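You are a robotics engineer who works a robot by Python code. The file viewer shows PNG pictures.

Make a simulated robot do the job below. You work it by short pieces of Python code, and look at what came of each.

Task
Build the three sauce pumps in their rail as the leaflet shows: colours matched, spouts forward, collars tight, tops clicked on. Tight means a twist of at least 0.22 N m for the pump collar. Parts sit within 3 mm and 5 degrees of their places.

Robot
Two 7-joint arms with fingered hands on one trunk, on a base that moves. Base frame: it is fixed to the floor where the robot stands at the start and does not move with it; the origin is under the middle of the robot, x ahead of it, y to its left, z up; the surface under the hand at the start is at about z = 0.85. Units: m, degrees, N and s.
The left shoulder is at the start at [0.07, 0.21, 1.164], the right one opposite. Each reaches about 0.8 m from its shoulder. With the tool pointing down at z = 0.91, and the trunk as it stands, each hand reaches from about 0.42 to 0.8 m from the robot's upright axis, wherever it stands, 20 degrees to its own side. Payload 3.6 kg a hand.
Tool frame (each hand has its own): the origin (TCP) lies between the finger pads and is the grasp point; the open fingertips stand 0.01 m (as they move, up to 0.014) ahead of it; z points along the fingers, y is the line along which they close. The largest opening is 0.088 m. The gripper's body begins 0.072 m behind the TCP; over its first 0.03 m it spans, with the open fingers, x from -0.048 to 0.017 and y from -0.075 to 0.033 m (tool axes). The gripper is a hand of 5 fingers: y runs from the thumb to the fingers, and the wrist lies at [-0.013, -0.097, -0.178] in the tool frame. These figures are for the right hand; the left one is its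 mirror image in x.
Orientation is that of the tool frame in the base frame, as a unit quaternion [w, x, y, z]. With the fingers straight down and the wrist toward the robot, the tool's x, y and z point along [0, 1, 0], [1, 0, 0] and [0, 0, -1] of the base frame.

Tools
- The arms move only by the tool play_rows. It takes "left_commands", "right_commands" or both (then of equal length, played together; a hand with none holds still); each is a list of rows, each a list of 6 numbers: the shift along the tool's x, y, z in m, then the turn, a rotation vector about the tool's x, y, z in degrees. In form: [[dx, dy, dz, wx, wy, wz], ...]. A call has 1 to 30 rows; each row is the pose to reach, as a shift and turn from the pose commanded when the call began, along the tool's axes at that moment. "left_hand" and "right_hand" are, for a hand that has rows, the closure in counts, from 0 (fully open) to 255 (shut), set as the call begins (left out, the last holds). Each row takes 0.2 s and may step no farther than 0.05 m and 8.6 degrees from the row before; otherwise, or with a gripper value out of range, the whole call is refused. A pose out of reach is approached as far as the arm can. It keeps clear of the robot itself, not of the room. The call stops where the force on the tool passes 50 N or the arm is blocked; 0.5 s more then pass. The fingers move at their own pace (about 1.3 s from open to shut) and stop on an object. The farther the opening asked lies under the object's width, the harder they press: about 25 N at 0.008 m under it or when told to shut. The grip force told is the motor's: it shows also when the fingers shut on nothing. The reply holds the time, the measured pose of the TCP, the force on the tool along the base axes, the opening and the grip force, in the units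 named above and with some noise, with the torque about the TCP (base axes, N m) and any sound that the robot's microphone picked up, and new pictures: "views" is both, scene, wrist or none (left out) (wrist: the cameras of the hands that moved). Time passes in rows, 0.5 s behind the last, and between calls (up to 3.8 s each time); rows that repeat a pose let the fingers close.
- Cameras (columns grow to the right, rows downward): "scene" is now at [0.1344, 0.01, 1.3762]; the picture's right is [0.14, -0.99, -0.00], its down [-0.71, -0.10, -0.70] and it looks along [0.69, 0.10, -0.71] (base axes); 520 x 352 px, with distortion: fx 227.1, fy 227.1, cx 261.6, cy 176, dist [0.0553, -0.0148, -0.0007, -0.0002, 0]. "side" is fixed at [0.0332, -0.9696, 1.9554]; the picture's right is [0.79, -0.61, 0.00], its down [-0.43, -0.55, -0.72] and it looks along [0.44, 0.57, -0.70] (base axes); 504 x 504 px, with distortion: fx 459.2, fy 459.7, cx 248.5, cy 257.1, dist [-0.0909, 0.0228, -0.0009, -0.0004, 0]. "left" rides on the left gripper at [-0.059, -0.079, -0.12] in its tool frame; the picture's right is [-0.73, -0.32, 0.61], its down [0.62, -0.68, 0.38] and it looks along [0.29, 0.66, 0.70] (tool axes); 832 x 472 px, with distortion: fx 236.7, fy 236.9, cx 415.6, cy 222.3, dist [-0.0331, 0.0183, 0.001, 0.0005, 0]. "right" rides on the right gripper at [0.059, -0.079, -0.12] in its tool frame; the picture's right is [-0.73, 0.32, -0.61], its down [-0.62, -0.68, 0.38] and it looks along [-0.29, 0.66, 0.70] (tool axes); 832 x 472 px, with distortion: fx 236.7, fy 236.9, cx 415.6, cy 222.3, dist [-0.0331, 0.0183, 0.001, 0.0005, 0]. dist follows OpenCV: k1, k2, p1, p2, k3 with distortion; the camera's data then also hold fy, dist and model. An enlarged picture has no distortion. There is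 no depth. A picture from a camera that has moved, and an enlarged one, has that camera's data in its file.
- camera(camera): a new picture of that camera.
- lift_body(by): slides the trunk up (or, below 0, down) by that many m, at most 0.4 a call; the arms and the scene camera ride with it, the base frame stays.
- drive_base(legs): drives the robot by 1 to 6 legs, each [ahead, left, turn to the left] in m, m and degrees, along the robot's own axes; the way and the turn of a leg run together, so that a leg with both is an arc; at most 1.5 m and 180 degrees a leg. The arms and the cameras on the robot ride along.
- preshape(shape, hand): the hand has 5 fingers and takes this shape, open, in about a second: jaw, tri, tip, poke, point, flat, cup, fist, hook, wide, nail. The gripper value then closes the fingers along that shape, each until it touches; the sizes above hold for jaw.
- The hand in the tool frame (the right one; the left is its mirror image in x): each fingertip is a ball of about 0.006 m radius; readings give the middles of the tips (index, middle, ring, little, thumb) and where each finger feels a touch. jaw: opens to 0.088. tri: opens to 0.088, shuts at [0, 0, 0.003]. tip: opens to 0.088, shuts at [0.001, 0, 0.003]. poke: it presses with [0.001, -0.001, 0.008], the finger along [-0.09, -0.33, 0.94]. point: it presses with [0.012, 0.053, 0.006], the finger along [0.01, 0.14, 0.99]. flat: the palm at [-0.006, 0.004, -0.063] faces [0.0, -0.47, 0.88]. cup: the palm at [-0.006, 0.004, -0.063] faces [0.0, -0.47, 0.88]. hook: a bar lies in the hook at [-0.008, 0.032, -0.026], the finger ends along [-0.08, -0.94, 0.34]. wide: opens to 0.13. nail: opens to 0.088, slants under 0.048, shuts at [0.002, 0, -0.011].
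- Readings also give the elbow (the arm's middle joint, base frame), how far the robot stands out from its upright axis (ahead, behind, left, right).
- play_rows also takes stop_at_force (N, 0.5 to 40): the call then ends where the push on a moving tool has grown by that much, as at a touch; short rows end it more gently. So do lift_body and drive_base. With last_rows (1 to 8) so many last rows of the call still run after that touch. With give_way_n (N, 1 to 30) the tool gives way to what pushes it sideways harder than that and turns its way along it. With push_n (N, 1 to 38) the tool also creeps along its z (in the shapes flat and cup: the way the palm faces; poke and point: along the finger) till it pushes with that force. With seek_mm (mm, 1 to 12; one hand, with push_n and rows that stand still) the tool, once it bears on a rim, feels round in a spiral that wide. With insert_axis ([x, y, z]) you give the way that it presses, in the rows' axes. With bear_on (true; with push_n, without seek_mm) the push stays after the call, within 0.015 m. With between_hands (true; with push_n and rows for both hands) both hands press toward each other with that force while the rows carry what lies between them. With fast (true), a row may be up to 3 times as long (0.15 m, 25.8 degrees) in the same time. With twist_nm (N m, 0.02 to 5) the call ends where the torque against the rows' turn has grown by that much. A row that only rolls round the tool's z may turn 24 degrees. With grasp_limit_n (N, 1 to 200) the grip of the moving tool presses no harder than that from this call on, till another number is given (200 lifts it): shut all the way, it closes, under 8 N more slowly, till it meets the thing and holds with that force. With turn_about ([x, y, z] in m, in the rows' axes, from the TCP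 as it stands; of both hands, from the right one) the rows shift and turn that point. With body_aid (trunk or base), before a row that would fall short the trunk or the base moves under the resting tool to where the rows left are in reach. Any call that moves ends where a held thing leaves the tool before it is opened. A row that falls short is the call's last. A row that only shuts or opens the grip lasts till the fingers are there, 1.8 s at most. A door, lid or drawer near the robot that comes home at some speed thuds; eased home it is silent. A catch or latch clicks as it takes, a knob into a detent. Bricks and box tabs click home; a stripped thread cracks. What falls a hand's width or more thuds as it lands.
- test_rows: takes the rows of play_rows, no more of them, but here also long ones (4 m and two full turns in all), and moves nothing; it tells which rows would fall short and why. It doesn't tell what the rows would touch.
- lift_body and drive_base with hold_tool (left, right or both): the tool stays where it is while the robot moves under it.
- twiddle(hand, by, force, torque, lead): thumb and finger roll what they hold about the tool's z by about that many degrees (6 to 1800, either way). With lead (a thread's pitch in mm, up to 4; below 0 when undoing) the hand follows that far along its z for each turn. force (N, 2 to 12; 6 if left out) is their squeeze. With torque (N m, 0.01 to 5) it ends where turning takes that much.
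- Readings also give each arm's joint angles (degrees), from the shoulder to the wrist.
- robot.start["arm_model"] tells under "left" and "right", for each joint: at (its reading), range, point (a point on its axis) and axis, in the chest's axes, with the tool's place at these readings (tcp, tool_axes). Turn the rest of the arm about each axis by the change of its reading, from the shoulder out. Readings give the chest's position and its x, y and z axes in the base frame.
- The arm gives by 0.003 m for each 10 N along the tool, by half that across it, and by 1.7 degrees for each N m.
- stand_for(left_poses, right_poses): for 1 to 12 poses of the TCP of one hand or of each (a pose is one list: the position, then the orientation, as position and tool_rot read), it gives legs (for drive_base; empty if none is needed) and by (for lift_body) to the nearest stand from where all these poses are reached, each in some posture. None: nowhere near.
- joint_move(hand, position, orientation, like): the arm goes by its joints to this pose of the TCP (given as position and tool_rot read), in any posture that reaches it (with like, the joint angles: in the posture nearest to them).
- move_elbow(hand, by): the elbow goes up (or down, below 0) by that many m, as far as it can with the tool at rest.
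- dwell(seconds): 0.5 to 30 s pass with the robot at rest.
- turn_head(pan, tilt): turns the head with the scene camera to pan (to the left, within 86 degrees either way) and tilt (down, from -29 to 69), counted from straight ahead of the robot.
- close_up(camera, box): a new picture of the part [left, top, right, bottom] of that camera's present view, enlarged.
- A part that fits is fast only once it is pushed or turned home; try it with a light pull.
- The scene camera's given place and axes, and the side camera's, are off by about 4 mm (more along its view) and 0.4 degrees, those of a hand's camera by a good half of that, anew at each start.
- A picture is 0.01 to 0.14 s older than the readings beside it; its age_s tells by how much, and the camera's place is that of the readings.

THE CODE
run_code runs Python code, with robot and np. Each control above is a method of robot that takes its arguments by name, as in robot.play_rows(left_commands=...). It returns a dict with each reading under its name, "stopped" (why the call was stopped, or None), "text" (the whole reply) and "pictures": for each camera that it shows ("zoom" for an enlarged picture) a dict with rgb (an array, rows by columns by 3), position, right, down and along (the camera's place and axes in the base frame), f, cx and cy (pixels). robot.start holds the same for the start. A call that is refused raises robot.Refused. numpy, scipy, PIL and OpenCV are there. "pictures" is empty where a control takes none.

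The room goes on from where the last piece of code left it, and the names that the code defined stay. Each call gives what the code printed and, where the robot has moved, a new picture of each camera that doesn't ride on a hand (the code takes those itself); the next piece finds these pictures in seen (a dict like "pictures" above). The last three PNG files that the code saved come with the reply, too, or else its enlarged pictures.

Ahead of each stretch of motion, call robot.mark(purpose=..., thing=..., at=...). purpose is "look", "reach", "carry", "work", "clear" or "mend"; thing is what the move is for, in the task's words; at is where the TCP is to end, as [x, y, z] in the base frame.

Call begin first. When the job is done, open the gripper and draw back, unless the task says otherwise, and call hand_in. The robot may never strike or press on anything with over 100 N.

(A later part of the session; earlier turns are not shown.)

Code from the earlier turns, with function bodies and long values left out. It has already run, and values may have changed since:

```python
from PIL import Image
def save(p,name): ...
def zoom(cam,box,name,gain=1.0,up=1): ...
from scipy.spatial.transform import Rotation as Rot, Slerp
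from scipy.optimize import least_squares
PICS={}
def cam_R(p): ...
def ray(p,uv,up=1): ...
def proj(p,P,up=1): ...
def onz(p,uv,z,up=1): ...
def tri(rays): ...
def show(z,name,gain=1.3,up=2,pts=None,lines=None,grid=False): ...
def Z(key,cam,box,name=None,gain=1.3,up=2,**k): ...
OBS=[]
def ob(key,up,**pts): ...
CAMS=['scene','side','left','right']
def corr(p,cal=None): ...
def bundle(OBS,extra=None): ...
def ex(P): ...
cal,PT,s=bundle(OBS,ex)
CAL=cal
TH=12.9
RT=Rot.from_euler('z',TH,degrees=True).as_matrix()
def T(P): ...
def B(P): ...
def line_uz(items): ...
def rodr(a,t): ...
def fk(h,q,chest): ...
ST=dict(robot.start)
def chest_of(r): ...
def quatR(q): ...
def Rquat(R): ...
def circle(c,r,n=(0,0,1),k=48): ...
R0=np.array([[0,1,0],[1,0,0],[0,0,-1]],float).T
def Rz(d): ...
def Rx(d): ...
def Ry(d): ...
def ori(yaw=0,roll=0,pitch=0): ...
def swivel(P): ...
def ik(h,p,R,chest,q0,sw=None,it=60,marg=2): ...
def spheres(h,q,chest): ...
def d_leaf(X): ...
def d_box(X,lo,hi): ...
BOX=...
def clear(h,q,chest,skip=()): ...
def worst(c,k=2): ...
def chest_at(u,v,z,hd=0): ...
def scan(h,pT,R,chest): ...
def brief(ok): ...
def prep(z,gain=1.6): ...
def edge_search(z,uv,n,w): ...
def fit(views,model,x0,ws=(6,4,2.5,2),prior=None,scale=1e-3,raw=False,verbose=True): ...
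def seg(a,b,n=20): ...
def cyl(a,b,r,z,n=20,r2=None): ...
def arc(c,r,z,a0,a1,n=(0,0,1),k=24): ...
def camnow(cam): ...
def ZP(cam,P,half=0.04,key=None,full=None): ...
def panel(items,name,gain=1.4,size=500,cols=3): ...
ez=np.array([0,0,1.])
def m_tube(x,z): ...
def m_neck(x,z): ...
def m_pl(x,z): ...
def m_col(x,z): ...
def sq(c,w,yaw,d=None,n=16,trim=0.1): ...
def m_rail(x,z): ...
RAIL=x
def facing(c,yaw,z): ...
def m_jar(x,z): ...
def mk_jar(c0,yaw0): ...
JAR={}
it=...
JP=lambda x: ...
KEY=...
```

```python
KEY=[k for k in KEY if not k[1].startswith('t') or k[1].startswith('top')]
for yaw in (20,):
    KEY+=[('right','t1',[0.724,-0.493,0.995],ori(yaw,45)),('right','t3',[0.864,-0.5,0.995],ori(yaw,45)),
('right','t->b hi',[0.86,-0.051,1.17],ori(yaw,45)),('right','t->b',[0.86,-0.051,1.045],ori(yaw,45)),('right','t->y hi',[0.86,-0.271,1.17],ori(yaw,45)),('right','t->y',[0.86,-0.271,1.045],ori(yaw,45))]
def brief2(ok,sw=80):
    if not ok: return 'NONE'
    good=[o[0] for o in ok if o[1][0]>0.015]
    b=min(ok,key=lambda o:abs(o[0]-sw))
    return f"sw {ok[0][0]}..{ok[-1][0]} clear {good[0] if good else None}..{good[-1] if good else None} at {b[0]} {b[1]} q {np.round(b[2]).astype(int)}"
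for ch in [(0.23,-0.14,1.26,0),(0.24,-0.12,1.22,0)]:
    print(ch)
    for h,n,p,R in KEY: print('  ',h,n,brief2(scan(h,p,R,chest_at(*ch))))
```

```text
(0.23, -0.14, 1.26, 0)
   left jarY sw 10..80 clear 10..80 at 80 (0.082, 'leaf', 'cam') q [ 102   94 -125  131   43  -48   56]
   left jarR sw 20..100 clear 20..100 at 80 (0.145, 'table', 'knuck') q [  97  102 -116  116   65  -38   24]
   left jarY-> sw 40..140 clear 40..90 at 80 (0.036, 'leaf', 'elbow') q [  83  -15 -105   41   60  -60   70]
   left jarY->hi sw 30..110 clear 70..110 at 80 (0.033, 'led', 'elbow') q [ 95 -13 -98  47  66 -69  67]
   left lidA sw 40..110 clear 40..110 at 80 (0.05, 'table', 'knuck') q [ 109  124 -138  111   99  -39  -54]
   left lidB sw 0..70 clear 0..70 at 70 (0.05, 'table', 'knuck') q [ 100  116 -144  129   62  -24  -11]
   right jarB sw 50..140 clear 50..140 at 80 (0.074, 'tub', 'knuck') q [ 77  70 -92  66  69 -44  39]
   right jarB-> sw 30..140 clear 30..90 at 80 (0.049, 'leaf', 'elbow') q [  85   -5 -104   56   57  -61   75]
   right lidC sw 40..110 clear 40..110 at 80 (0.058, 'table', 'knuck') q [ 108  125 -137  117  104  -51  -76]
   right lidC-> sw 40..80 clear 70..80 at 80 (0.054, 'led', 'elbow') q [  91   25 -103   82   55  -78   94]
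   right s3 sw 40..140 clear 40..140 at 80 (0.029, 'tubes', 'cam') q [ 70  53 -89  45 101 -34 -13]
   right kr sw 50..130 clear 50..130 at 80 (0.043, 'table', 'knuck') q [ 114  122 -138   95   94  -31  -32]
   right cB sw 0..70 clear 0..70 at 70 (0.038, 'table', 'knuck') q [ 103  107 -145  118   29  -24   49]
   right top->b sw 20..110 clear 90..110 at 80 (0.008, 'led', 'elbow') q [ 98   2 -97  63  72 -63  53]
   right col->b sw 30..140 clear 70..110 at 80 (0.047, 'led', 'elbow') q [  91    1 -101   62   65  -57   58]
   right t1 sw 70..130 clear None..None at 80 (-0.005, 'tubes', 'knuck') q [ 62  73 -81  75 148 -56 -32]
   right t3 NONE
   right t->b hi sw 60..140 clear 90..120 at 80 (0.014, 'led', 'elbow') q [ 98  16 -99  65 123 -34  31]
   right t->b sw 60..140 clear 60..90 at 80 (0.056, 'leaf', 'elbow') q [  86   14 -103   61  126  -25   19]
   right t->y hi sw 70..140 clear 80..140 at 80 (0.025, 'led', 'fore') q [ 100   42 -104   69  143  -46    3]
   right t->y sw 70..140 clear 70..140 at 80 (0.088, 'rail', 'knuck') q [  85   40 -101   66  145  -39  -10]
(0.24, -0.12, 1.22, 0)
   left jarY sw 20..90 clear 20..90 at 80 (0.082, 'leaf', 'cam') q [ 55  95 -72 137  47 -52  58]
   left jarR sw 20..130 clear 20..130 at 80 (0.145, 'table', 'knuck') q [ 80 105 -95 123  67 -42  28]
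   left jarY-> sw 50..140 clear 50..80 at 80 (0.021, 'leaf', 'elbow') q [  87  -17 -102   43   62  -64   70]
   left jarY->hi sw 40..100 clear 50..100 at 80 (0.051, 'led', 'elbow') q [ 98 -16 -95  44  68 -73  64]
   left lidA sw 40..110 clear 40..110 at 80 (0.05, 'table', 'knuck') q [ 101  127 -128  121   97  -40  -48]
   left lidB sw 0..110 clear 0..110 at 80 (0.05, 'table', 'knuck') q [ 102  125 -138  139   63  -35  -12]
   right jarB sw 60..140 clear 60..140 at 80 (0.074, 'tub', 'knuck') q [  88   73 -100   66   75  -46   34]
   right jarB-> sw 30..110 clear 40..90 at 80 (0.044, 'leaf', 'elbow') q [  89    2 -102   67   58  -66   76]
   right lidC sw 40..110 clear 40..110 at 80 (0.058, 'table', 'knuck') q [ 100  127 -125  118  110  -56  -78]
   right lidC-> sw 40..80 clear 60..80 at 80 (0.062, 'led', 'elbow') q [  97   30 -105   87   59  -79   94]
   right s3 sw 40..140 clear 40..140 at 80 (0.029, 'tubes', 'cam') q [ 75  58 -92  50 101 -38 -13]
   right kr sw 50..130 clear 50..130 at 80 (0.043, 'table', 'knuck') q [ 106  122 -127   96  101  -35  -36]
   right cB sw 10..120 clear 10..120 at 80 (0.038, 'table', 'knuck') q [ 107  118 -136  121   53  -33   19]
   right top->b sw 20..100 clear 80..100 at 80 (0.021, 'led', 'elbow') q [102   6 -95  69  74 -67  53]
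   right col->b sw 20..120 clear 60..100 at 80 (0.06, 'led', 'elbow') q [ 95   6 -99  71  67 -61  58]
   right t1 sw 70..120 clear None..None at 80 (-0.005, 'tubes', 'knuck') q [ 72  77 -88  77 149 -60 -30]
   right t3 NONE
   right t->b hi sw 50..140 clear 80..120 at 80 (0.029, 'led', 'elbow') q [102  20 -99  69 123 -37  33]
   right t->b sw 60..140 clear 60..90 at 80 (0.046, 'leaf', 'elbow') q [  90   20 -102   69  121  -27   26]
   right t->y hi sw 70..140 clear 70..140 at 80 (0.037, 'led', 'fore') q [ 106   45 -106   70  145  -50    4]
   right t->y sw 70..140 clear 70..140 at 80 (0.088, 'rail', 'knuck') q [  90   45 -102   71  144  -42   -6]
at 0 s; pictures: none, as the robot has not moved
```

```python
def pose(h,r=None):
    r=r or ST; return np.array(r[h+'_position']),quatR(r[h+'_tool_rot'])
def rows_from(p0,Rc,path):
    return [[float(v) for v in np.r_[Rc.T@(p-p0),np.degrees(Rot.from_matrix(Rc.T@R).as_rotvec())]] for p,R in path]
def equiv(p,R,ch):
    c=chest_of(ST); M=c[1]@ch[1].T; return M@(p-ch[0])+c[0],M@R
def test(h,wps,ch=None):
    path=[equiv(B(p),R,ch) if ch else (B(p),R) for p,R in wps]
    r=robot.test_rows(**{h+'_commands':rows_from(*pose(h),path)}); return r
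ch=chest_at(0.235,-0.15,1.235)
r=test('left',[([0.63,0.21,1.07],ori(0)),([0.63,0.21,0.975],ori(0)),([0.63,0.32,0.975],ori(0)),([0.86,0.1,1.1],ori(0)),([0.86,-0.271,1.1],ori(0)),([0.86,-0.271,0.98],ori(0))],ch)
print(r.keys()); print(r['text'])
r=test('right',[([0.65,-0.63,1.09],ori(0)),([0.794,-0.717,0.98],ori(-32)),([0.80,-0.6,1.13],ori(0)),([0.86,-0.051,1.13],ori(0)),([0.86,-0.051,0.98],ori(0))],ch)
print(r['text'])
for ch in [(0.235,-0.15,1.235,0)]:
  for roll in (45,55):
    for yaw in (-30,-15,0,15,30):
        print(roll,yaw,'t3',brief2(scan('right',[0.864,-0.5,0.995],ori(yaw,roll),chest_at(*ch))),'| t1',brief2(scan('right',[0.724,-0.493,0.995],ori(yaw,roll),chest_at(*ch))))
```

```text
dict_keys(['stopped', 'text', 'every row is in reach', 'left fingertips at the last pose, as now bent (base frame)', 'pictures'])
every row is in reach
left fingertips at the last pose, as now bent (base frame): [[0.676, -0.128, 0.907], [0.677, -0.114, 0.906], [0.677, -0.1, 0.909], [0.675, -0.087, 0.925], [0.577, -0.123, 0.908]]
right hand would fall short: row 4, 5 (row 4: the arm would meet the other arm; short by 0.178 m and 0.0 degrees; another posture of the arm reaches the last pose; with body_aid the robot looks for a place from which the rows are in reach)
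right fingertips at the last pose, as now bent (base frame): [[0.675, 0.103, 0.906], [0.676, 0.089, 0.905], [0.676, 0.075, 0.908], [0.674, 0.062, 0.924], [0.576, 0.098, 0.907]]
45 -30 t3 sw 50..140 clear None..None at 80 (0.007, 'tubes', 'knuck') q [ 77  68 -96  86  70 -18  78] | t1 sw 60..80 clear None..None at 80 (0.001, 'tubes', 'knuck') q [ 73  91 -97 118  34 -19 111]
45 -15 t3 sw 60..140 clear None..None at 80 (0.008, 'tubes', 'knuck') q [ 77  64 -94  74 129 -24  11] | t1 sw 70..140 clear None..None at 80 (0.002, 'tubes', 'knuck') q [ 56  89 -79 108 108 -15  29]
45 0 t3 sw 70..140 clear None..None at 80 (0.006, 'tubes', 'knuck') q [ 77  57 -94  56 149 -43 -18] | t1 sw 70..140 clear None..None at 80 (0.001, 'tubes', 'knuck') q [ 45  84 -64  97 136 -32  -7]
45 15 t3 sw 70..130 clear None..None at 80 (0.002, 'tubes', 'knuck') q [ 77  42 -93  24 155 -71 -35] | t1 sw 70..130 clear None..None at 80 (-0.004, 'tubes', 'knuck') q [ 66  78 -83  85 146 -48 -24]
45 30 t3 NONE | t1 sw 70..110 clear None..None at 80 (-0.009, 'tubes', 'knuck') q [ 73  70 -90  72 149 -65 -35]
55 -30 t3 sw 50..70 clear None..None at 70 (0.008, 'tubes', 'knuck') q [  89   67 -117   84   34    1  126] | t1 sw 70..70 clear None..None at 70 (0.001, 'tubes', 'knuck') q [ 15  92 -45 115 -17  -8 167]
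55 -15 t3 sw 80..140 clear None..None at 80 (0.01, 'tubes', 'knuck') q [ 71  64 -90  69 155 -26 -10] | t1 sw 70..140 clear None..None at 80 (0.003, 'tubes', 'knuck') q [-12  84 -10 104 139 -17  -1]
55 0 t3 sw 80..140 clear None..None at 80 (0.008, 'tubes', 'knuck') q [ 72  54 -91  48 162 -51 -24] | t1 sw 70..140 clear None..None at 80 (0.001, 'tubes', 'knuck') q [ 34  82 -54  92 153 -36 -20]
55 15 t3 NONE | t1 sw 70..130 clear None..None at 80 (-0.005, 'tubes', 'knuck') q [ 58  75 -77  78 156 -55 -28]
55 30 t3 NONE | t1 sw 70..100 clear None..None at 80 (-0.013, 'tubes', 'knuck') q [ 68  66 -86  63 156 -74 -36]
at 0 s; pictures: scene, side
```

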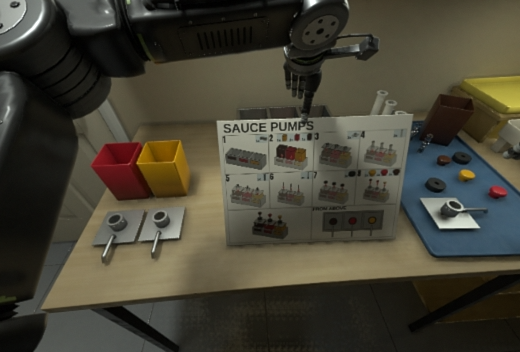

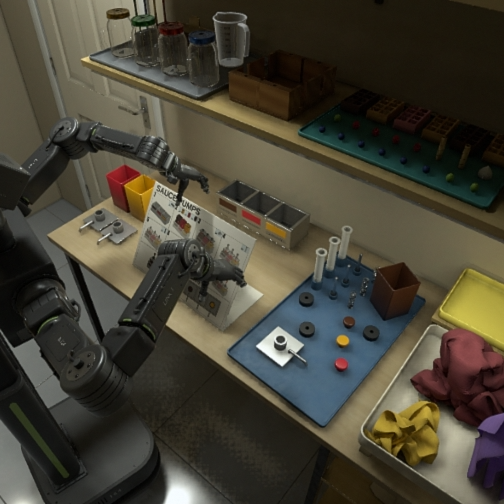

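```python
CMD={h:pose(h) for h in('left','right')}
LOG=[]
def upd(r,quiet=False,hands=('left','right')):
    global ST
    ST={**ST,**{k:v for k,v in r.items() if k not in('pictures',)}}; LOG.append({k:v for k,v in r.items() if k!='pictures'})
    if not quiet: report(r,hands)
    return r
STD={'stopped','text','t','pictures','trunk travel left (down, up)','robot x, y, heading','stands out','chest position','chest axes','head pan, tilt'}|{h+s for h in('left','right') for s in('_position','_tool_rot','_wrist_force','_wrist_torque','_width','_finger_force','_shape','_fingertips','_joint angles','_elbow')}
def ypr(R):
    M=R0.T@RT.T@R  # = R0^T Rz R0 Ry Rx ; R0^T Rz(a) R0 = Rz(-a)
    a=Rot.from_matrix(M).as_euler('ZYX',degrees=True); return np.array([-a[0],a[1],a[2]])
def report(r,hands=('left','right')):
    print('t',r.get('t'),'stopped',r.get('stopped'),'chest',T(ST['chest position']),{k:v for k,v in r.items() if k not in STD})
    for h in hands:
        p,R=pose(h); q=ST[h+'_joint angles']; ch=chest_of(ST)
        print(' ',h,'T',T(p),'ypr',np.round(ypr(R),1),'cmd-err',np.round(T(CMD[h][0]-p)*1000,1),'F',np.round(T(ST[h+'_wrist_force']),1),'M',np.round(T(ST[h+'_wrist_torque']),2),'w',ST[h+'_width'],'grip',ST[h+'_finger_force'])
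        print('     q',np.round(q).astype(int),'sw',round(swivel(fk(h,q,ch)[2])),'elbow',T(ST[h+'_elbow']),worst(clear(h,q,ch)))
def mkpath(p0,Ra,wps,v=0.04,w=7.0,blend=0.03,ease=True,n=None):
    "waypoints (table pos, base R) -> rows along a rounded path"
    P=[p0]+[B(p) for p,_ in wps]; Rs=[Ra]+[R for _,R in wps]
    dp=[];dr=[];s=[]
    for i in range(len(P)-1):
        L=np.linalg.norm(P[i+1]-P[i]); A=np.degrees(Rot.from_matrix(Rs[i].T@Rs[i+1]).magnitude())
        m=max(2,int(max(L/v,A/w)*40)); sl=Slerp([0,1],Rot.from_matrix([Rs[i],Rs[i+1]]))
        for t in np.linspace(0,1,m,endpoint=False): dp.append(P[i]+(P[i+1]-P[i])*t); dr.append(sl(t).as_quat())
    dp.append(P[-1]);dr.append(Rot.from_matrix(Rs[-1]).as_quat()); dp=np.array(dp);dr=np.array(dr)
    for i in range(1,len(dr)):
        if dr[i]@dr[i-1]<0: dr[i]*=-1
    k=max(1,int(blend/v*40)); k=min(k,max(1,len(dp)//3))
    def sm(a):
        ap=np.vstack([2*a[0]-a[k:0:-1],a,2*a[-1]-a[-2:-k-2:-1]]); ker=np.ones(2*k+1)/(2*k+1)
        return np.stack([np.convolve(ap[:,j],ker,'valid') for j in range(a.shape[1])],1)
    dp=sm(dp);dr=sm(dr); N=(len(dp)-1)/40
    n=n or max(1,int(np.ceil(N+(1.5 if ease and N>1 else 0))))
    if ease and n>2:
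        sp=np.ones(n); sp[0]=0.5; sp[-1]=0.35; sp[-2]=0.75; f=np.cumsum(sp)/sp.sum()
    else: f=np.arange(1,n+1)/n
    out=[]
    for t in f*(len(dp)-1):
        i=min(int(t),len(dp)-2); a=t-i; out.append((dp[i]*(1-a)+dp[i+1]*a,Rot.from_quat(dr[i]*(1-a)+dr[i+1]*a).as_matrix()))
    return out
def sim(h,path,q=None,ch=None,skip=(),verbose=True):
    q=np.array(q if q is not None else ST[h+'_joint angles'],float); ch=ch or chest_of(ST); W=(9,); emax=0
    for i,(p,R) in enumerate(path):
        q,ep,er,s=ik(h,p,R,ch,q,None,marg=0.5); c=worst(clear(h,q,ch,skip),1)[0]; emax=max(emax,ep)
        if c[0]<W[0]: W=c+(i,)
    if verbose: print('  sim',h,'rows',len(path),'worst',W,'err',round(emax,4),'end q',np.round(q).astype(int),'sw',round(s),'elbow',T(fk(h,q,ch)[2][3]))
    return q,W
def play(paths,grip=None,quiet=False,**kw):
    a={}
    n=max(len(p) for p in paths.values())
    for h,p in paths.items():
        p=p+[p[-1]]*(n-len(p)); a[h+'_commands']=rows_from(*CMD[h],p)
        if grip and h in grip: a[h+'_hand']=int(grip[h])
    r=robot.play_rows(**a,**kw)
    for h,p in paths.items():
        CMD[h]=p[-1]
        if r['stopped'] or any(k in kw for k in('push_n','give_way_n')): CMD[h]=pose(h,r)
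    return upd(r,quiet,tuple(paths))
def resync(r=None):
    for h in CMD: CMD[h]=pose(h,r)
def mark(purpose,thing,atT): robot.mark(purpose=purpose,thing=thing,at=[float(v) for v in B(atT)])
mark('reach','yellow jar',[0.630,0.209,0.975])
r=robot.lift_body(by=0.07); resync(r); upd(r,True)
upd(robot.preshape(shape='wide',hand='left'),True); upd(robot.preshape(shape='wide',hand='right'),True)
print(ST['text'])
pl=mkpath(*CMD['left'],[(T([0.47,0.25,1.19]),R0),(T([0.40,0.36,1.08]),R0)])
pr=mkpath(*CMD['right'],[(T([0.43,-0.50,1.10]),Rz(-15)@R0)],n=len(pl))
sim('left',pl);sim('right',pr)
print(robot.test_rows(left_commands=rows_from(*CMD['left'],pl),right_commands=rows_from(*CMD['right'],pr))['text'])
```

```text
t: 3.1
left_position: [0.5689, -0.0157, 1.2171]
left_tool_rot: [-0.001, 0.707, 0.707, 0.0]
left_wrist_force: [0.2, -0.1, -0.1]
left_wrist_torque: [0.06, -0.05, -0.03]
left_width: 0.1296
left_finger_force: 0.0
left_shape: wide
left_fingertips: [[-0.0048, 0.0694, -0.0123], [0.0088, 0.071, -0.0107], [0.0227, 0.0713, -0.0131], [0.0384, 0.0652, -0.0317], [0.0023, -0.0707, -0.0128]]
left_joint angles: [116.3, 14.9, -95.6, 85.1, 80.2, -81.0, 71.5]
left_elbow: [0.3435, 0.2605, 1.3656]
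right_position: [0.4313, -0.3447, 1.1999]
right_tool_rot: [-0.001, 0.707, 0.708, 0.0]
right_wrist_force: [0.9, 0.6, -0.1]
right_wrist_torque: [-0.03, 0.03, -0.03]
right_width: 0.1195
right_finger_force: 0.1
right_shape: wide
right_fingertips: [[0.0047, 0.0675, -0.0083], [-0.0089, 0.0693, -0.0103], [-0.0232, 0.0691, -0.0116], [-0.0372, 0.0641, -0.0302], [-0.0004, -0.0702, -0.0135]]
right_joint angles: [11.4, 110.2, 7.1, 124.0, 94.9, -63.6, 38.7]
right_elbow: [0.0746, -0.4973, 1.3432]
trunk travel left (down, up): [-0.77, 0.17]
robot x, y, heading: [-0.0019, -0.002, 0.1]
stands out: [0.651, 0.267, 0.323, 0.575]
chest position: [0.0046, -0.0018, 1.2342]
chest axes: [[1.0, 0.0, -0.0024], [0.0, 1.0, 0.0013], [0.0024, -0.0013, 1.0]]
head pan, tilt: [8.3, 45.4]
  sim left rows 13 worst (0.085, 'shelf', 'cuff', 0) err 0.0 end q [ 114  100 -106  135   70  -68   39] sw 97 elbow [0.166  0.4924 1.217 ]
  sim right rows 13 worst (0.22, 'leaf', 'knuck', 0) err 0.0 end q [ 32 110 -38 112  85 -47  33] sw -74 elbow [-0.0696 -0.5022  1.3206]
every row is in reach
left fingertips at the last pose, as now bent (base frame): [[0.468, 0.356, 1.092], [0.469, 0.37, 1.091], [0.469, 0.384, 1.094], [0.463, 0.4, 1.112], [0.327, 0.363, 1.093]]
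right fingertips at the last pose, as now bent (base frame): [[0.496, -0.512, 1.111], [0.494, -0.526, 1.113], [0.491, -0.54, 1.116], [0.481, -0.553, 1.134], [0.36, -0.481, 1.115]]
at 3 s; pictures: scene, side
```

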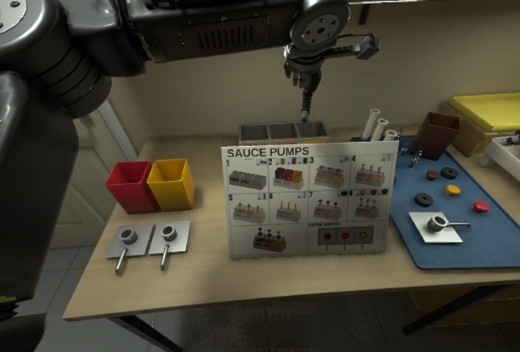

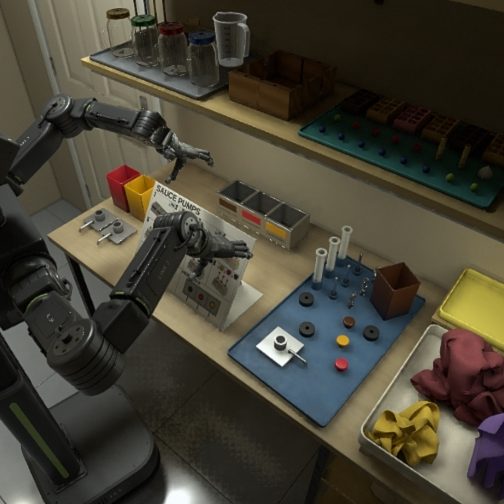

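```python
print([camnow('left')['position'] for _ in range(3)],[camnow('scene')['position'] for _ in range(2)])
play({'left':pl,'right':pr})
```

```text
[array([ 0.4894, -0.0748,  1.3374]), array([ 0.4894, -0.0748,  1.3374]), array([ 0.4894, -0.0748,  1.3374])] [array([0.1345, 0.0099, 1.4456]), array([0.1345, 0.0099, 1.4456])]
t 7.5 stopped None chest [ 0.0013 -0.0008  1.2338] {"left joints allow a turn about the tool's z of": [90.0, -20.0], "right joints allow a turn about the tool's z of": [120.0, -70.0]}
  left T [0.4698 0.2637 1.0806] ypr [-12.9   0.1   0.1] cmd-err [ 0.5 -2.1 -0.6] F [-0.3  0.1 -0.2] M [-0.02  0.   -0.02] w 0.1296 grip 0.0
     q [ 131  101 -121  135   70  -72   37] sw 101 elbow [0.1667 0.4916 1.1973] [(0.214, 'leaf', 'knuck'), (0.22, 'shelf', 'wrist')]
  right T [ 0.3055 -0.5836  1.1014] ypr [-28.   -0.3   0.1] cmd-err [ 2.   0.3 -1.4] F [ 0.3  0.3 -1.7] M [-0.02  0.01  0.03] w 0.1295 grip 0.1
     q [ 32 111 -38 112  85 -47  33] sw -73 elbow [-0.0717 -0.5017  1.3253] [(0.236, 'tub', 'knuck'), (0.273, 'table', 'knuck')]
at 8 s; pictures: scene, side
```

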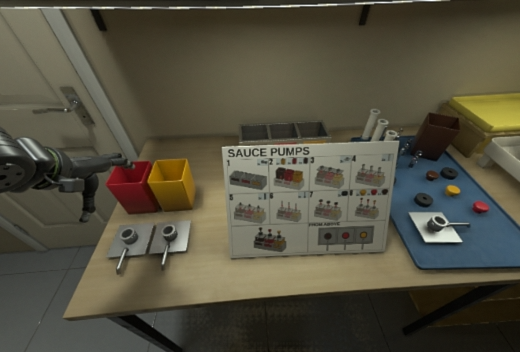

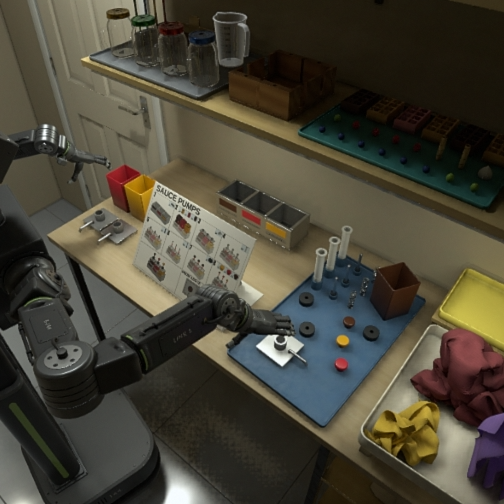

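```python
S=corr(camnow('scene'))
for uv in[(363,25),(364,8),(101,31)]:
    o,d=ray(S,uv);o=T(o);d=T(d);print(o+d*(1.028-o[0])/d[0])
zs=ZP('scene',B([[0.8,0.01,0.95],[0.92,-0.33,0.93]]),0.03,key='scene1_rail')
x=fit([zs],m_rail,RAIL,prior=lambda x:np.r_[(x[2]-0.95)/1e-5,(x[4:]-RAIL[4:])/1e-5]); print('rail from scene',x)
show(corr(zs),'a.png',1.6,2,lines=m_rail(RAIL,zs))
MOUNT={'right':(np.array([0.059,-0.079,-0.12]),None),'left':(np.array([-0.059,-0.079,-0.12]),None)}
MS={'left':[],'right':[]}
def mount_sample(h,pic=None,r=None):
    pic=pic or camnow(h); p,R=pose(h,r); MS[h].append((R.T@(pic['position']-p),cam_R(pic)@R))
for h in MS:
    mount_sample(h,PICS[h+'_0'],robot.start); mount_sample(h); print(h,[m[0] for m in MS[h]]); print(MS[h][0][1],MS[h][1][1])
for h in('left','right'): PICS[h+'_1']=camnow(h)
save(PICS['left_1'],'b.png'); save(PICS['right_1'],'c.png')
```

```text
[ 1.028  -0.4406  1.2414]
[ 1.028  -0.4281  1.2879]
[1.028  0.4216 1.239 ]
   fit n 310 inl 0.9 med 0.25
rail from scene [ 0.8585 -0.1604  0.95    0.0001  0.1153  0.3392  0.0978  0.0982  0.1099]
left [array([-0.0594, -0.0796, -0.1213]), array([-0.0594, -0.0794, -0.1213])]
[[-0.7276 -0.322   0.6057]
 [ 0.6216 -0.6829  0.3838]
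 [ 0.29    0.6558  0.697 ]] [[-0.7265 -0.3224  0.6068]
 [ 0.6229 -0.6818  0.3836]
 [ 0.29    0.6567  0.6962]]
right [array([ 0.0602, -0.0784, -0.1197]), array([ 0.0593, -0.0792, -0.1194])]
[[-0.7269  0.3213 -0.6069]
 [-0.622  -0.6827  0.3835]
 [-0.2911  0.6563  0.6961]] [[-0.7265  0.325  -0.6054]
 [-0.6243 -0.6802  0.384 ]
 [-0.287   0.657   0.6971]]
at 8 s; pictures: a.png, b.png, c.png
```

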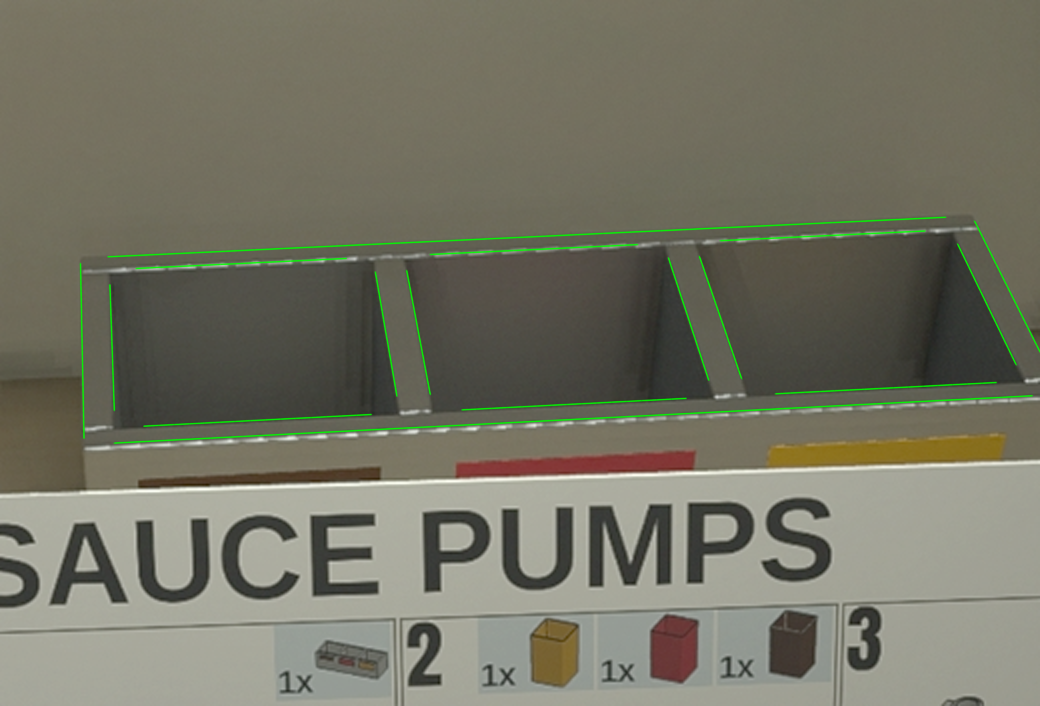

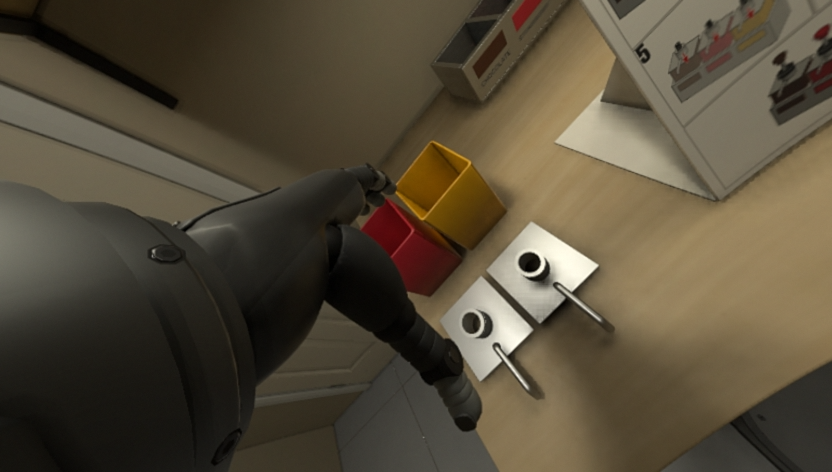

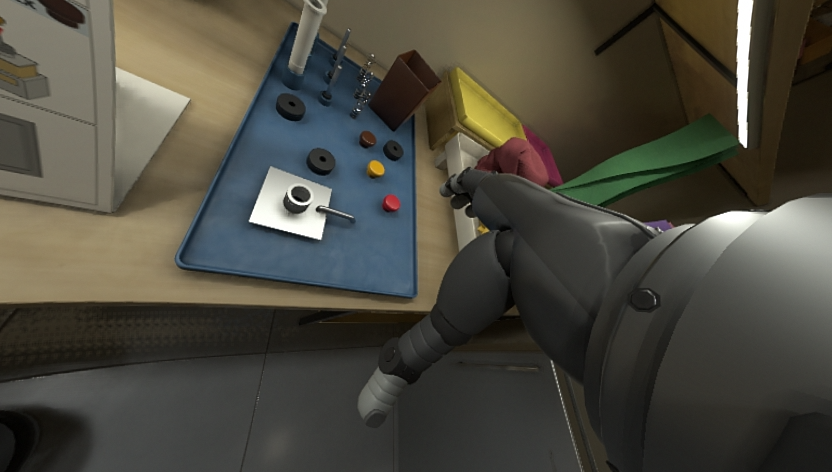

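```python
VIEWS=[]   # (object name, picture)
def keep(name,cam,P,half=0.04,full=None):
    z=ZP(cam,P,half,full=full); VIEWS.append((name,z)); return z
for n in('nA','nB'):
    for c in('left','scene','side'): keep(n,c,PT[n]-0.01*ez)
for n in('nC','cA','cB','cC'):
    for c in('right','scene','side'):
        if not(n=='cA' and c=='scene'): keep(n,c,PT[n]-0.01*ez)
for n in('t2','t3'):
    for c in('scene','side'): keep(n,c,PT[n]-0.02*ez)
for n,cs in(('t1',('side','left','right')),('nC',('side','scene','right')),('cB',('side','scene','right'))):
    for c in cs: VIEWS.append((n,PICS[c+'_'+n]))
tgt=B([0.235,-0.15,0])[:2]-np.array(ST['robot x, y, heading'][:2]); th=TH-0.1
leg=(Rz(-th/2)[:2,:2]@tgt)/np.sinc(np.radians(th/2)/np.pi); print(leg)
r=robot.drive_base(legs=[[float(leg[0]),float(leg[1]),th]]); resync(r); upd(r); print(r['robot x, y, heading'],r['stands out'])
```

```text
[ 0.2531 -0.1209]
t 9.9 stopped None chest [ 0.2413 -0.1524  1.2326] {}
  left T [0.6407 0.2072 1.0806] ypr [-0.4  0.   0.2] cmd-err [0. 0. 0.] F [-0.1 -0.9 -0.4] M [ 0.01 -0.    0.03] w 0.1296 grip 0.2
     q [ 131  101 -121  135   70  -72   37] sw 101 elbow [0.2961 0.3647 1.1989] [(0.093, 'shelf', 'wrist'), (0.095, 'led', 'wrist')]
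  right T [ 0.663 -0.653  1.101] ypr [-15.3   0.1  -0.1] cmd-err [0. 0. 0.] F [ 0.3 -0.3  0.1] M [-0.03  0.01  0.03] w 0.1295 grip 0.0
     q [ 32 111 -38 112  85 -47  33] sw -73 elbow [ 0.2767 -0.6553  1.3263] [(0.064, 'shelf', 'wrist'), (0.065, 'led', 'wrist')]
[0.2636, -0.0962, 12.7] [0.508, 0.267, 0.584, 0.57]
at 10 s; pictures: scene, side, 149_zoom.png, 151_zoom.png, 153_zoom.png
```

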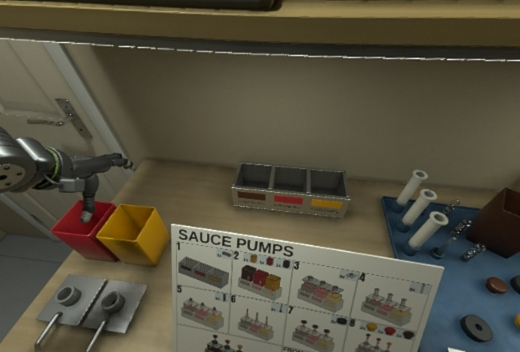

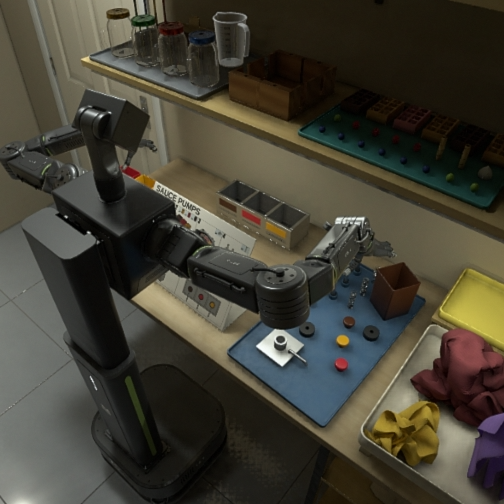

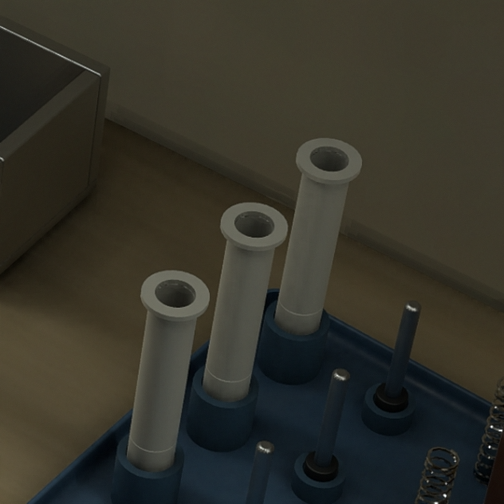

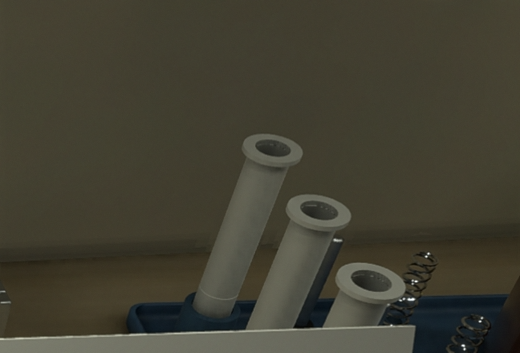

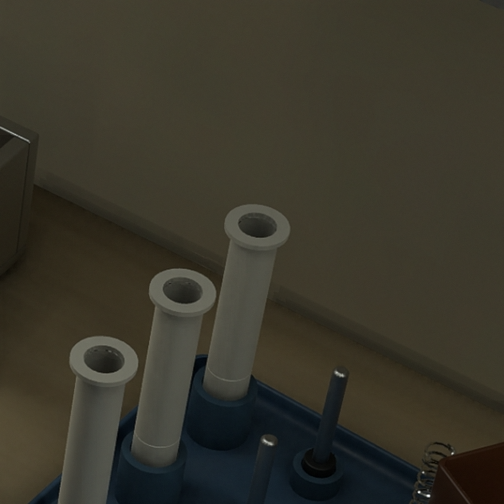

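```python
FULL={c:camnow(c) for c in CAMS}
for h in MS: mount_sample(h,FULL[h])
def vis(c,P):
    p=corr(FULL[c]); uv=proj(p,P)[0]; H,W=p['rgb'].shape[:2]
    return (P-p['position'])@p['along']>0.05 and 12<uv[0]<W-12 and 12<uv[1]<H-12
n0=len(VIEWS)
for n in('nA','nB','nC','cA','cB','cC','t1','t2','t3'):
    for c in('scene','left','right'):
        if vis(c,PT[n]) and not(c=='left' and n[-1] not in'AB') and not(c=='left' and n[0]=='c') and not(c=='right' and n in('nA','nB')): keep(n,c,PT[n]-0.01*ez,full=FULL[c])
print([(n,z['cam']) for n,z in VIEWS[n0:]])
def m_obj(n,c,z):
    if n[0]=='t': return [circle(c,0.0103),arc(c,0.0172,z,100,260),arc(c-0.003*ez,0.0172,z,-75,75)]
    if n[0]=='n': return [circle(c,0.0133),circle(c,0.018)]
    if n[0]=='c': return [circle(c,0.0057),circle(c,0.0231)]
panel([(z,PT[n],0.03,(lambda zc,n=n:m_obj(n,PT[n],zc))) for n,z in VIEWS[n0:]],'a.png',size=300,cols=5)
panel([(z,PT[n],0.03,(lambda zc,n=n:m_obj(n,PT[n],zc))) for n,z in VIEWS[:n0]],'b.png',size=250,cols=6)
Image.fromarray(np.vstack([FULL['left']['rgb'],FULL['right']['rgb']])).save('c.png')
```

```text
[('nA', 'scene'), ('nB', 'scene'), ('cA', 'scene'), ('cA', 'right'), ('cB', 'scene'), ('cB', 'right'), ('cC', 'right'), ('t1', 'scene'), ('t1', 'right'), ('t2', 'scene'), ('t2', 'right'), ('t3', 'scene'), ('t3', 'right')]
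at 10 s; pictures: a.png, b.png, c.png
```

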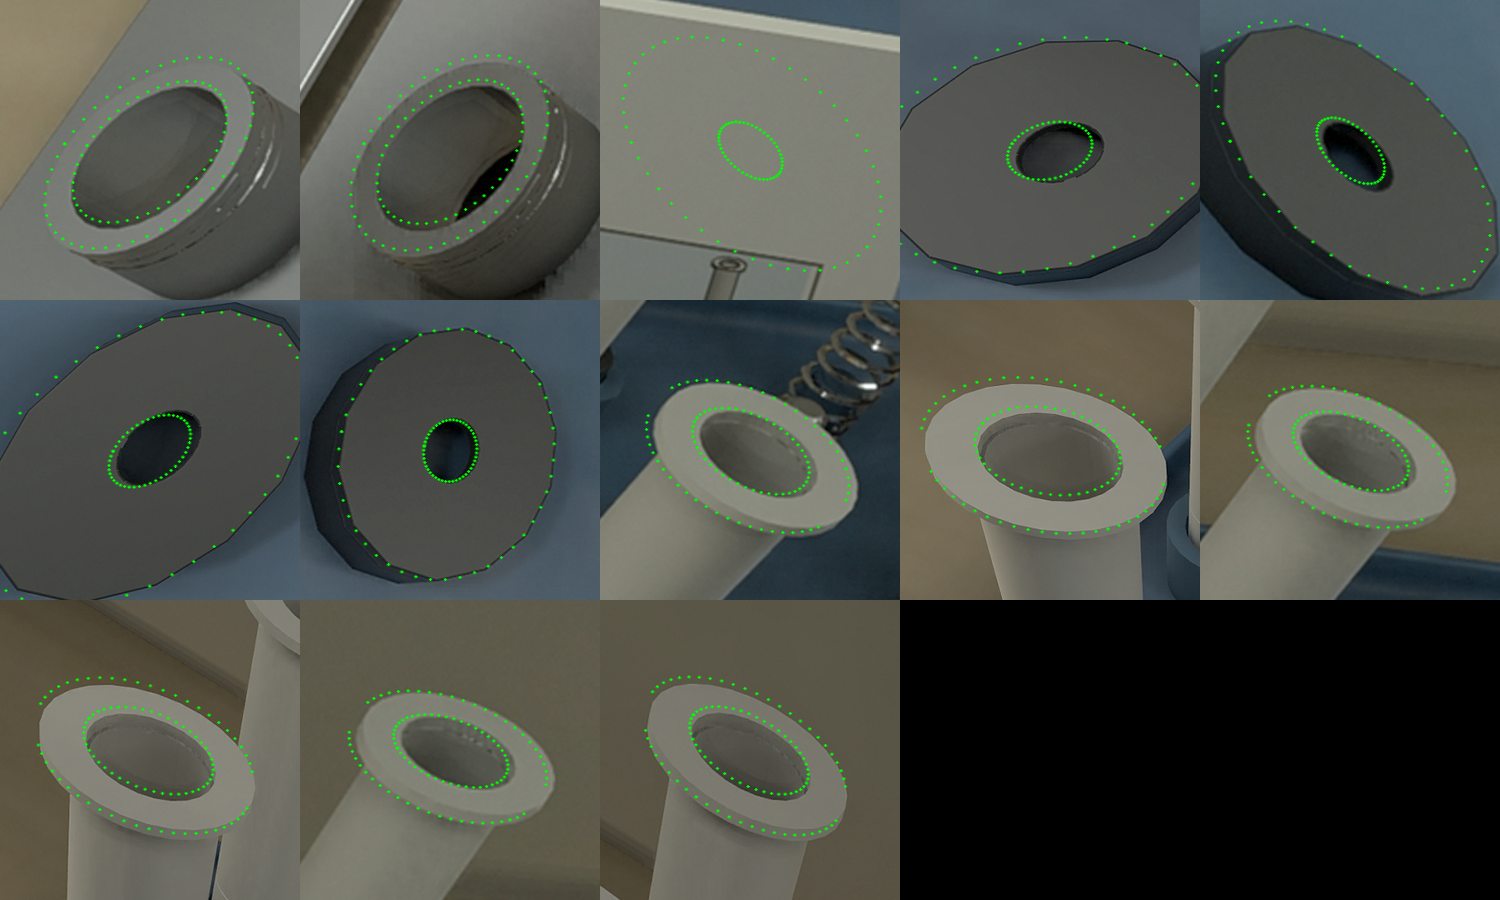

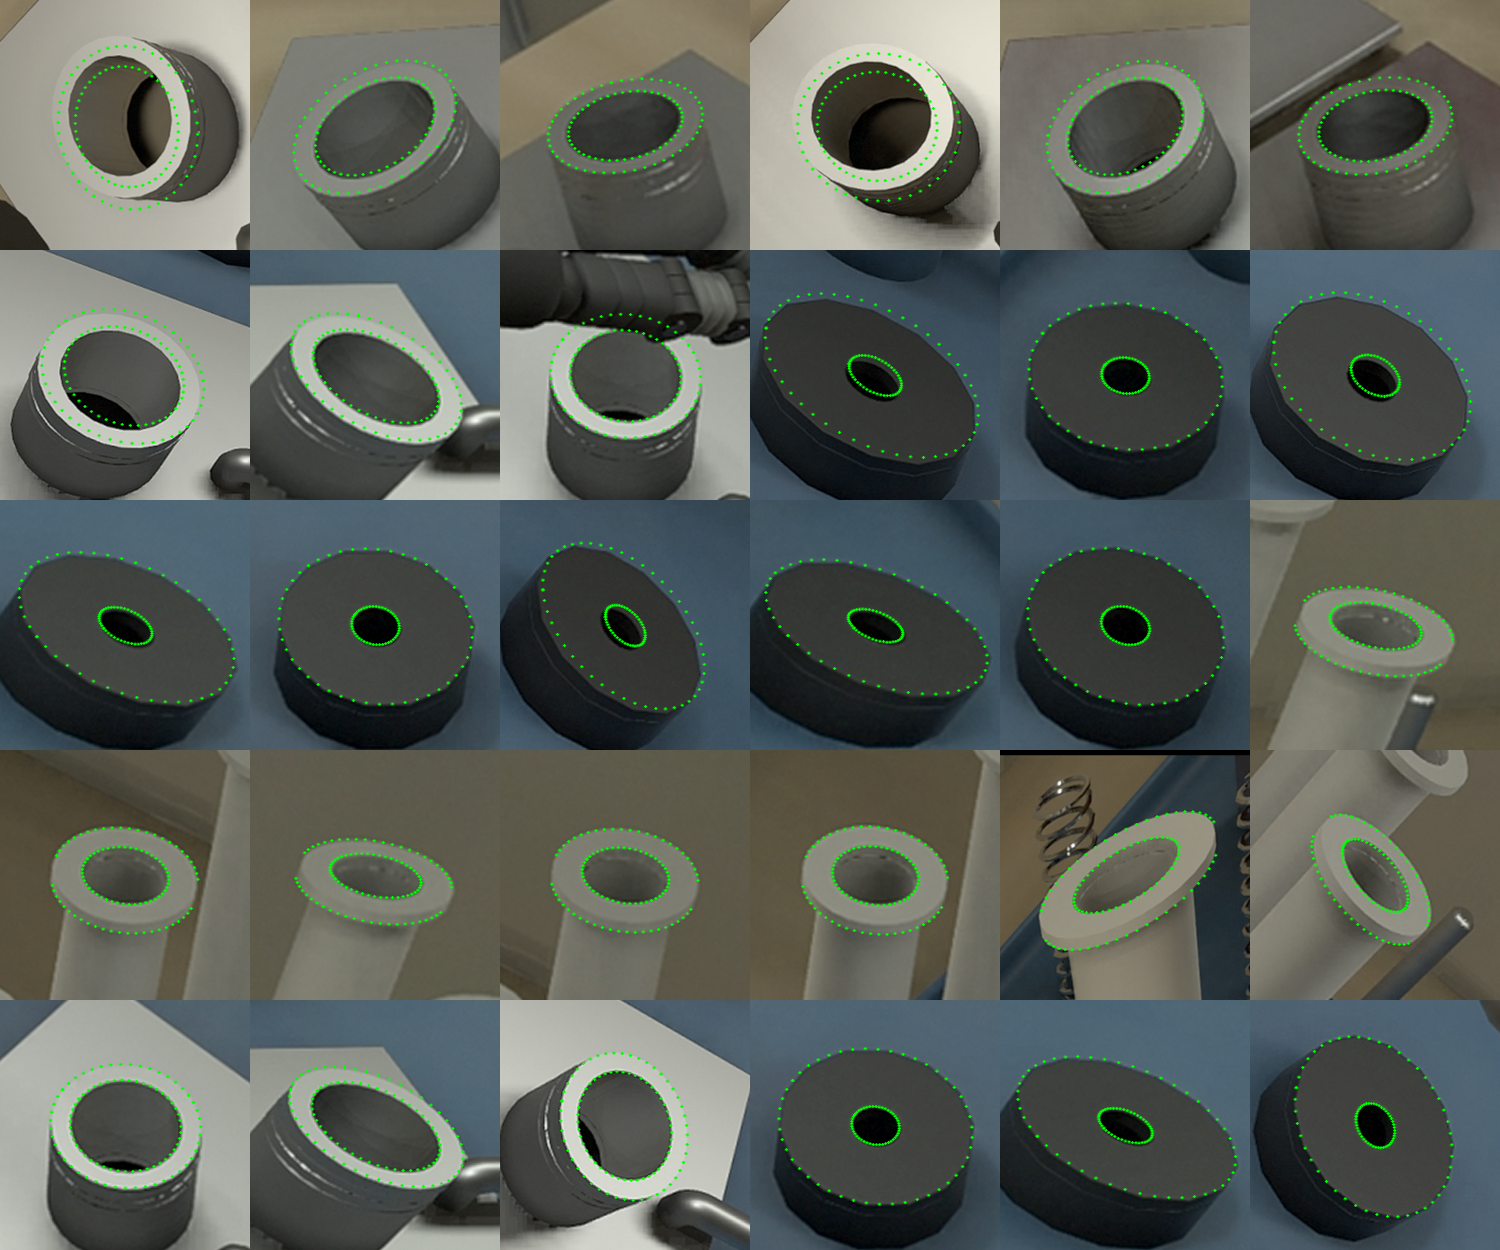

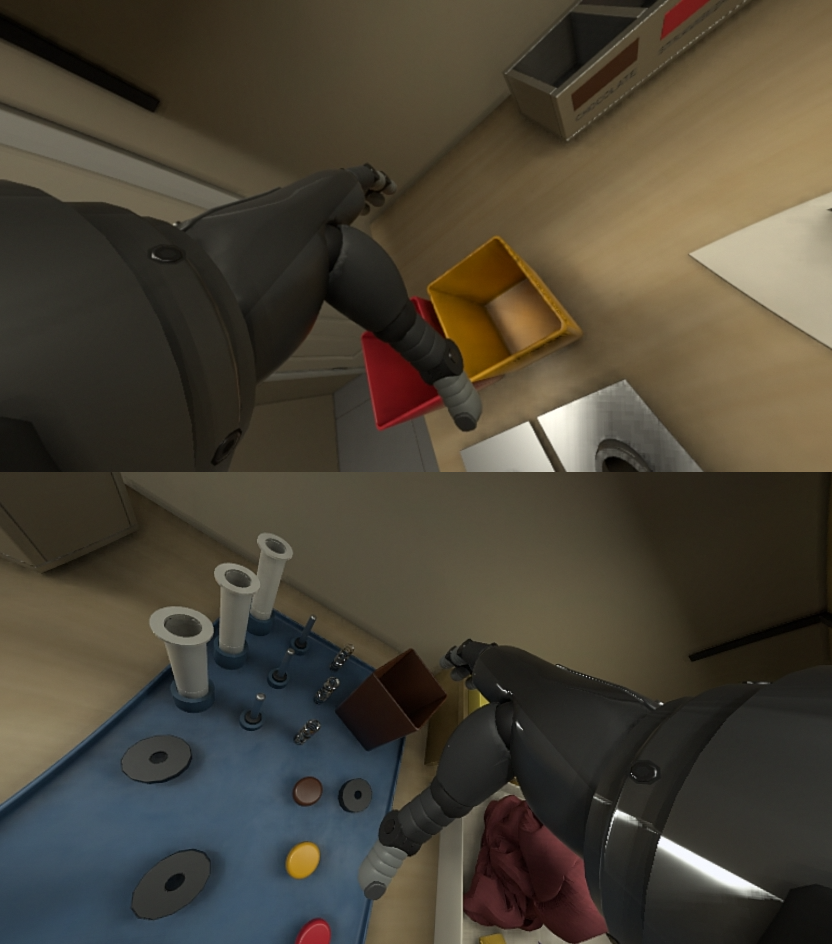

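```python
def fit_view(n,z,c0,model=None,w0=None):
    model=model or (lambda x,zz:m_obj(n,x[:3],zz))
    zc=corr(z); dist=np.linalg.norm(np.array(c0[:3])-zc['position']); px=zc['f']/dist*1e-3
    w0=w0 or max(4,2.8*px); d=(np.array(c0[:3])-zc['position'])/dist
    return fit([z],model,c0,ws=(w0,w0*0.6,max(2,w0*0.3),2),prior=lambda x:[((x[:3]-c0[:3])@d)/0.002],verbose=False)
OBS2=[o for o in OBS if o[1][0] not in 'ks' or o[1][:2]=='st']
OBS2=[o for o in OBS2 if o[1] not in('nA','nB','nC','cA','cB','cC','t1','t2','t3')]
WGT={}
for i,(n,z) in enumerate(VIEWS):
    if (n,z['cam'])==('cA','scene'): continue
    x=fit_view(n,z,PT[n]); k=f"{z['cam']}_v{i}"; PICS[k]=z; OBS2.append((k,n,tuple(proj(corr(z),x)[0]))); WGT[k]=0.25
def bundle2(OBS,extra=None,P_init=None):
    names=sorted({n for _,n,_ in OBS if len({(PICS[k]['cam'],tuple(np.round(PICS[k]['position'],2))) for k,m,_ in OBS if m==n})>1})
    P0=np.array([tri([ray(corr(PICS[k]),uv) for k,m,uv in OBS if m==n])[0] for n in names]); idx={n:i for i,n in enumerate(names)}
    G={}
    for k,n,uv in OBS:
        if n in idx: G.setdefault(k,[]).append((idx[n],uv))
    G={k:(np.array([a for a,_ in v]),np.array([b for _,b in v])) for k,v in G.items()}
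    def parts(x):
        cal={c:x[6*i:6*i+6] for i,c in enumerate(CAMS)}; P=x[24:].reshape(-1,3); out={}
        for k,(ii,uv) in G.items():
            C=corr(PICS[k],cal); d=np.linalg.norm(P[ii]-C['position'],axis=1)
            out[k]=((proj(C,P[ii])-uv)*(d/C['f'])[:,None],d/C['f'])
        return cal,P,out
    def f(x):
        cal,P,out=parts(x)
        res=[(e/np.sqrt((WGT.get(k,1.0)*s)**2+(0.00012 if k in WGT else 0.0005)**2)[:,None]).ravel() for k,(e,s) in out.items()]
        for c in CAMS:
            s=1 if c in('scene','side') else 0.55
            res.append(cal[c][:3]/(np.array([.0025,.0025,.004])*s)); res.append(cal[c][3:]/np.radians(0.25*s))
        if extra: res.append(np.array(extra({n:P[i] for n,i in idx.items()})))
        return np.concatenate(res)
    s=least_squares(f,np.r_[np.concatenate([CAL[c] for c in CAMS]),P0.ravel()],loss='soft_l1',x_scale=0.001)
    cal,P,out=parts(s.x)
    return cal,{n:P[i] for n,i in idx.items()},s,{k:([names[i] for i in G[k][0]],np.round(e*1000,2)) for k,(e,_) in out.items()}
cal2,PT2,s,out=bundle2(OBS2,ex)
print('rms',np.sqrt(np.mean(s.fun**2)))
for c in cal2: print(c,cal2[c][:3]*1000,np.degrees(cal2[c][3:]))
for k in out:
    if k in WGT: print(k,out[k][0],out[k][1].ravel(),end=' | ')
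print()
for n in('nA','nB','nC','cA','cB','cC','t1','t2','t3','rBL','rFR','jyFR','jb1','lAFL','lC1'): print(n,T(PT2[n]),np.round(T(PT2[n]-PT[n])*1000,1))
```

```text
rms 0.4755516822431547
scene [ 2.3748 -3.3171 -0.7534] [ 0.1455 -0.1662  0.3557]
side [-1.2915  2.0148  1.9483] [-0.0558  0.0021 -0.0004]
left [-0.1066 -0.5481  1.7618] [ 0.0318 -0.4272  0.0757]
right [-0.8409 -0.922  -1.6449] [-0.0809 -0.2435  0.1487]
left_v0 ['nA'] [-0.01 -0.01] | scene_v1 ['nA'] [-0.06 -0.04] | side_v2 ['nA'] [-0.09 -0.06] | left_v3 ['nB'] [0.04 0.01] | scene_v4 ['nB'] [-0.1 -0.1] | side_v5 ['nB'] [0.08 0.06] | right_v6 ['nC'] [ 0.15 -0.27] | scene_v7 ['nC'] [0.07 0.09] | side_v8 ['nC'] [-0.01  0.07] | right_v9 ['cA'] [-0.    0.05] | side_v10 ['cA'] [ 0.1 -0.1] | right_v11 ['cB'] [ 0.11 -0.19] | scene_v12 ['cB'] [0.07 0.12] | side_v13 ['cB'] [-0.03 -0.06] | right_v14 ['cC'] [ 0.07 -0.11] | scene_v15 ['cC'] [-0.03  0.06] | side_v16 ['cC'] [ 0.12 -0.  ] | scene_v17 ['t2'] [-0.01 -0.01] | side_v18 ['t2'] [0.01 0.09] | scene_v19 ['t3'] [-0.02  0.  ] | side_v20 ['t3'] [-0.12 -0.09] | side_v21 ['t1'] [-0.01  0.09] | left_v22 ['t1'] [-0.    0.01] | right_v23 ['t1'] [-0.11  0.17] | side_v24 ['nC'] [-0.09 -0.06] | scene_v25 ['nC'] [-0.03  0.26] | right_v26 ['nC'] [-0.03 -0.07] | side_v27 ['cB'] [0.05 0.03] | scene_v28 ['cB'] [-0.02  0.17] | right_v29 ['cB'] [-0.03 -0.01] | scene_v30 ['nA'] [0.11 0.08] | scene_v31 ['nB'] [0.   0.01] | right_v33 ['cA'] [-0.02  0.  ] | scene_v34 ['cB'] [-0.15 -0.04] | right_v35 ['cB'] [0.04 0.08] | right_v36 ['cC'] [-0.08  0.05] | scene_v37 ['t1'] [ 0.14 -0.21] | right_v38 ['t1'] [-0.02 -0.06] | scene_v39 ['t2'] [ 0.02 -0.13] | right_v40 ['t2'] [-0.03  0.02] | scene_v41 ['t3'] [ 0.02 -0.26] | right_v42 ['t3'] [-0.01  0.12] | 
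nA [0.4954 0.3207 0.8938] [2.1 0.3 3.2]
nB [0.4949 0.2129 0.8937] [1.9 0.1 3.2]
nC [ 0.4605 -0.5418  0.8969] [ 1.6  1.8 -1.1]
cA [ 0.6522 -0.5019  0.8734] [ 2.2  1.4 -1.4]
cB [ 0.5565 -0.5692  0.8738] [ 1.5  1.4 -1.1]
cC [ 0.6638 -0.7238  0.8734] [ 1.5  1.3 -1.6]
t1 [ 0.7252 -0.4924  1.009 ] [1.  0.7 0.2]
t2 [ 0.7952 -0.4958  1.009 ] [1.  0.6 0.1]
t3 [ 0.8652 -0.4992  1.009 ] [1.1 0.5 0.1]
rBL [0.9217 0.0096 0.9505] [3.3 0.7 0.6]
rFR [ 0.8035 -0.3288  0.9504] [1.5 0.8 0.6]
jyFR [0.5868 0.1655 0.9924] [ 1.8 -0.6  3. ]
jb1 [ 0.7809 -0.6549  0.9954] [ 1.7  0.5 -1.4]
lAFL [0.4471 0.369  0.863 ] [2.9 0.1 3.3]
lC1 [ 0.5126 -0.4967  0.866 ] [ 1.6  1.9 -0.8]
at 10 s; pictures: none, as the robot has not moved
```

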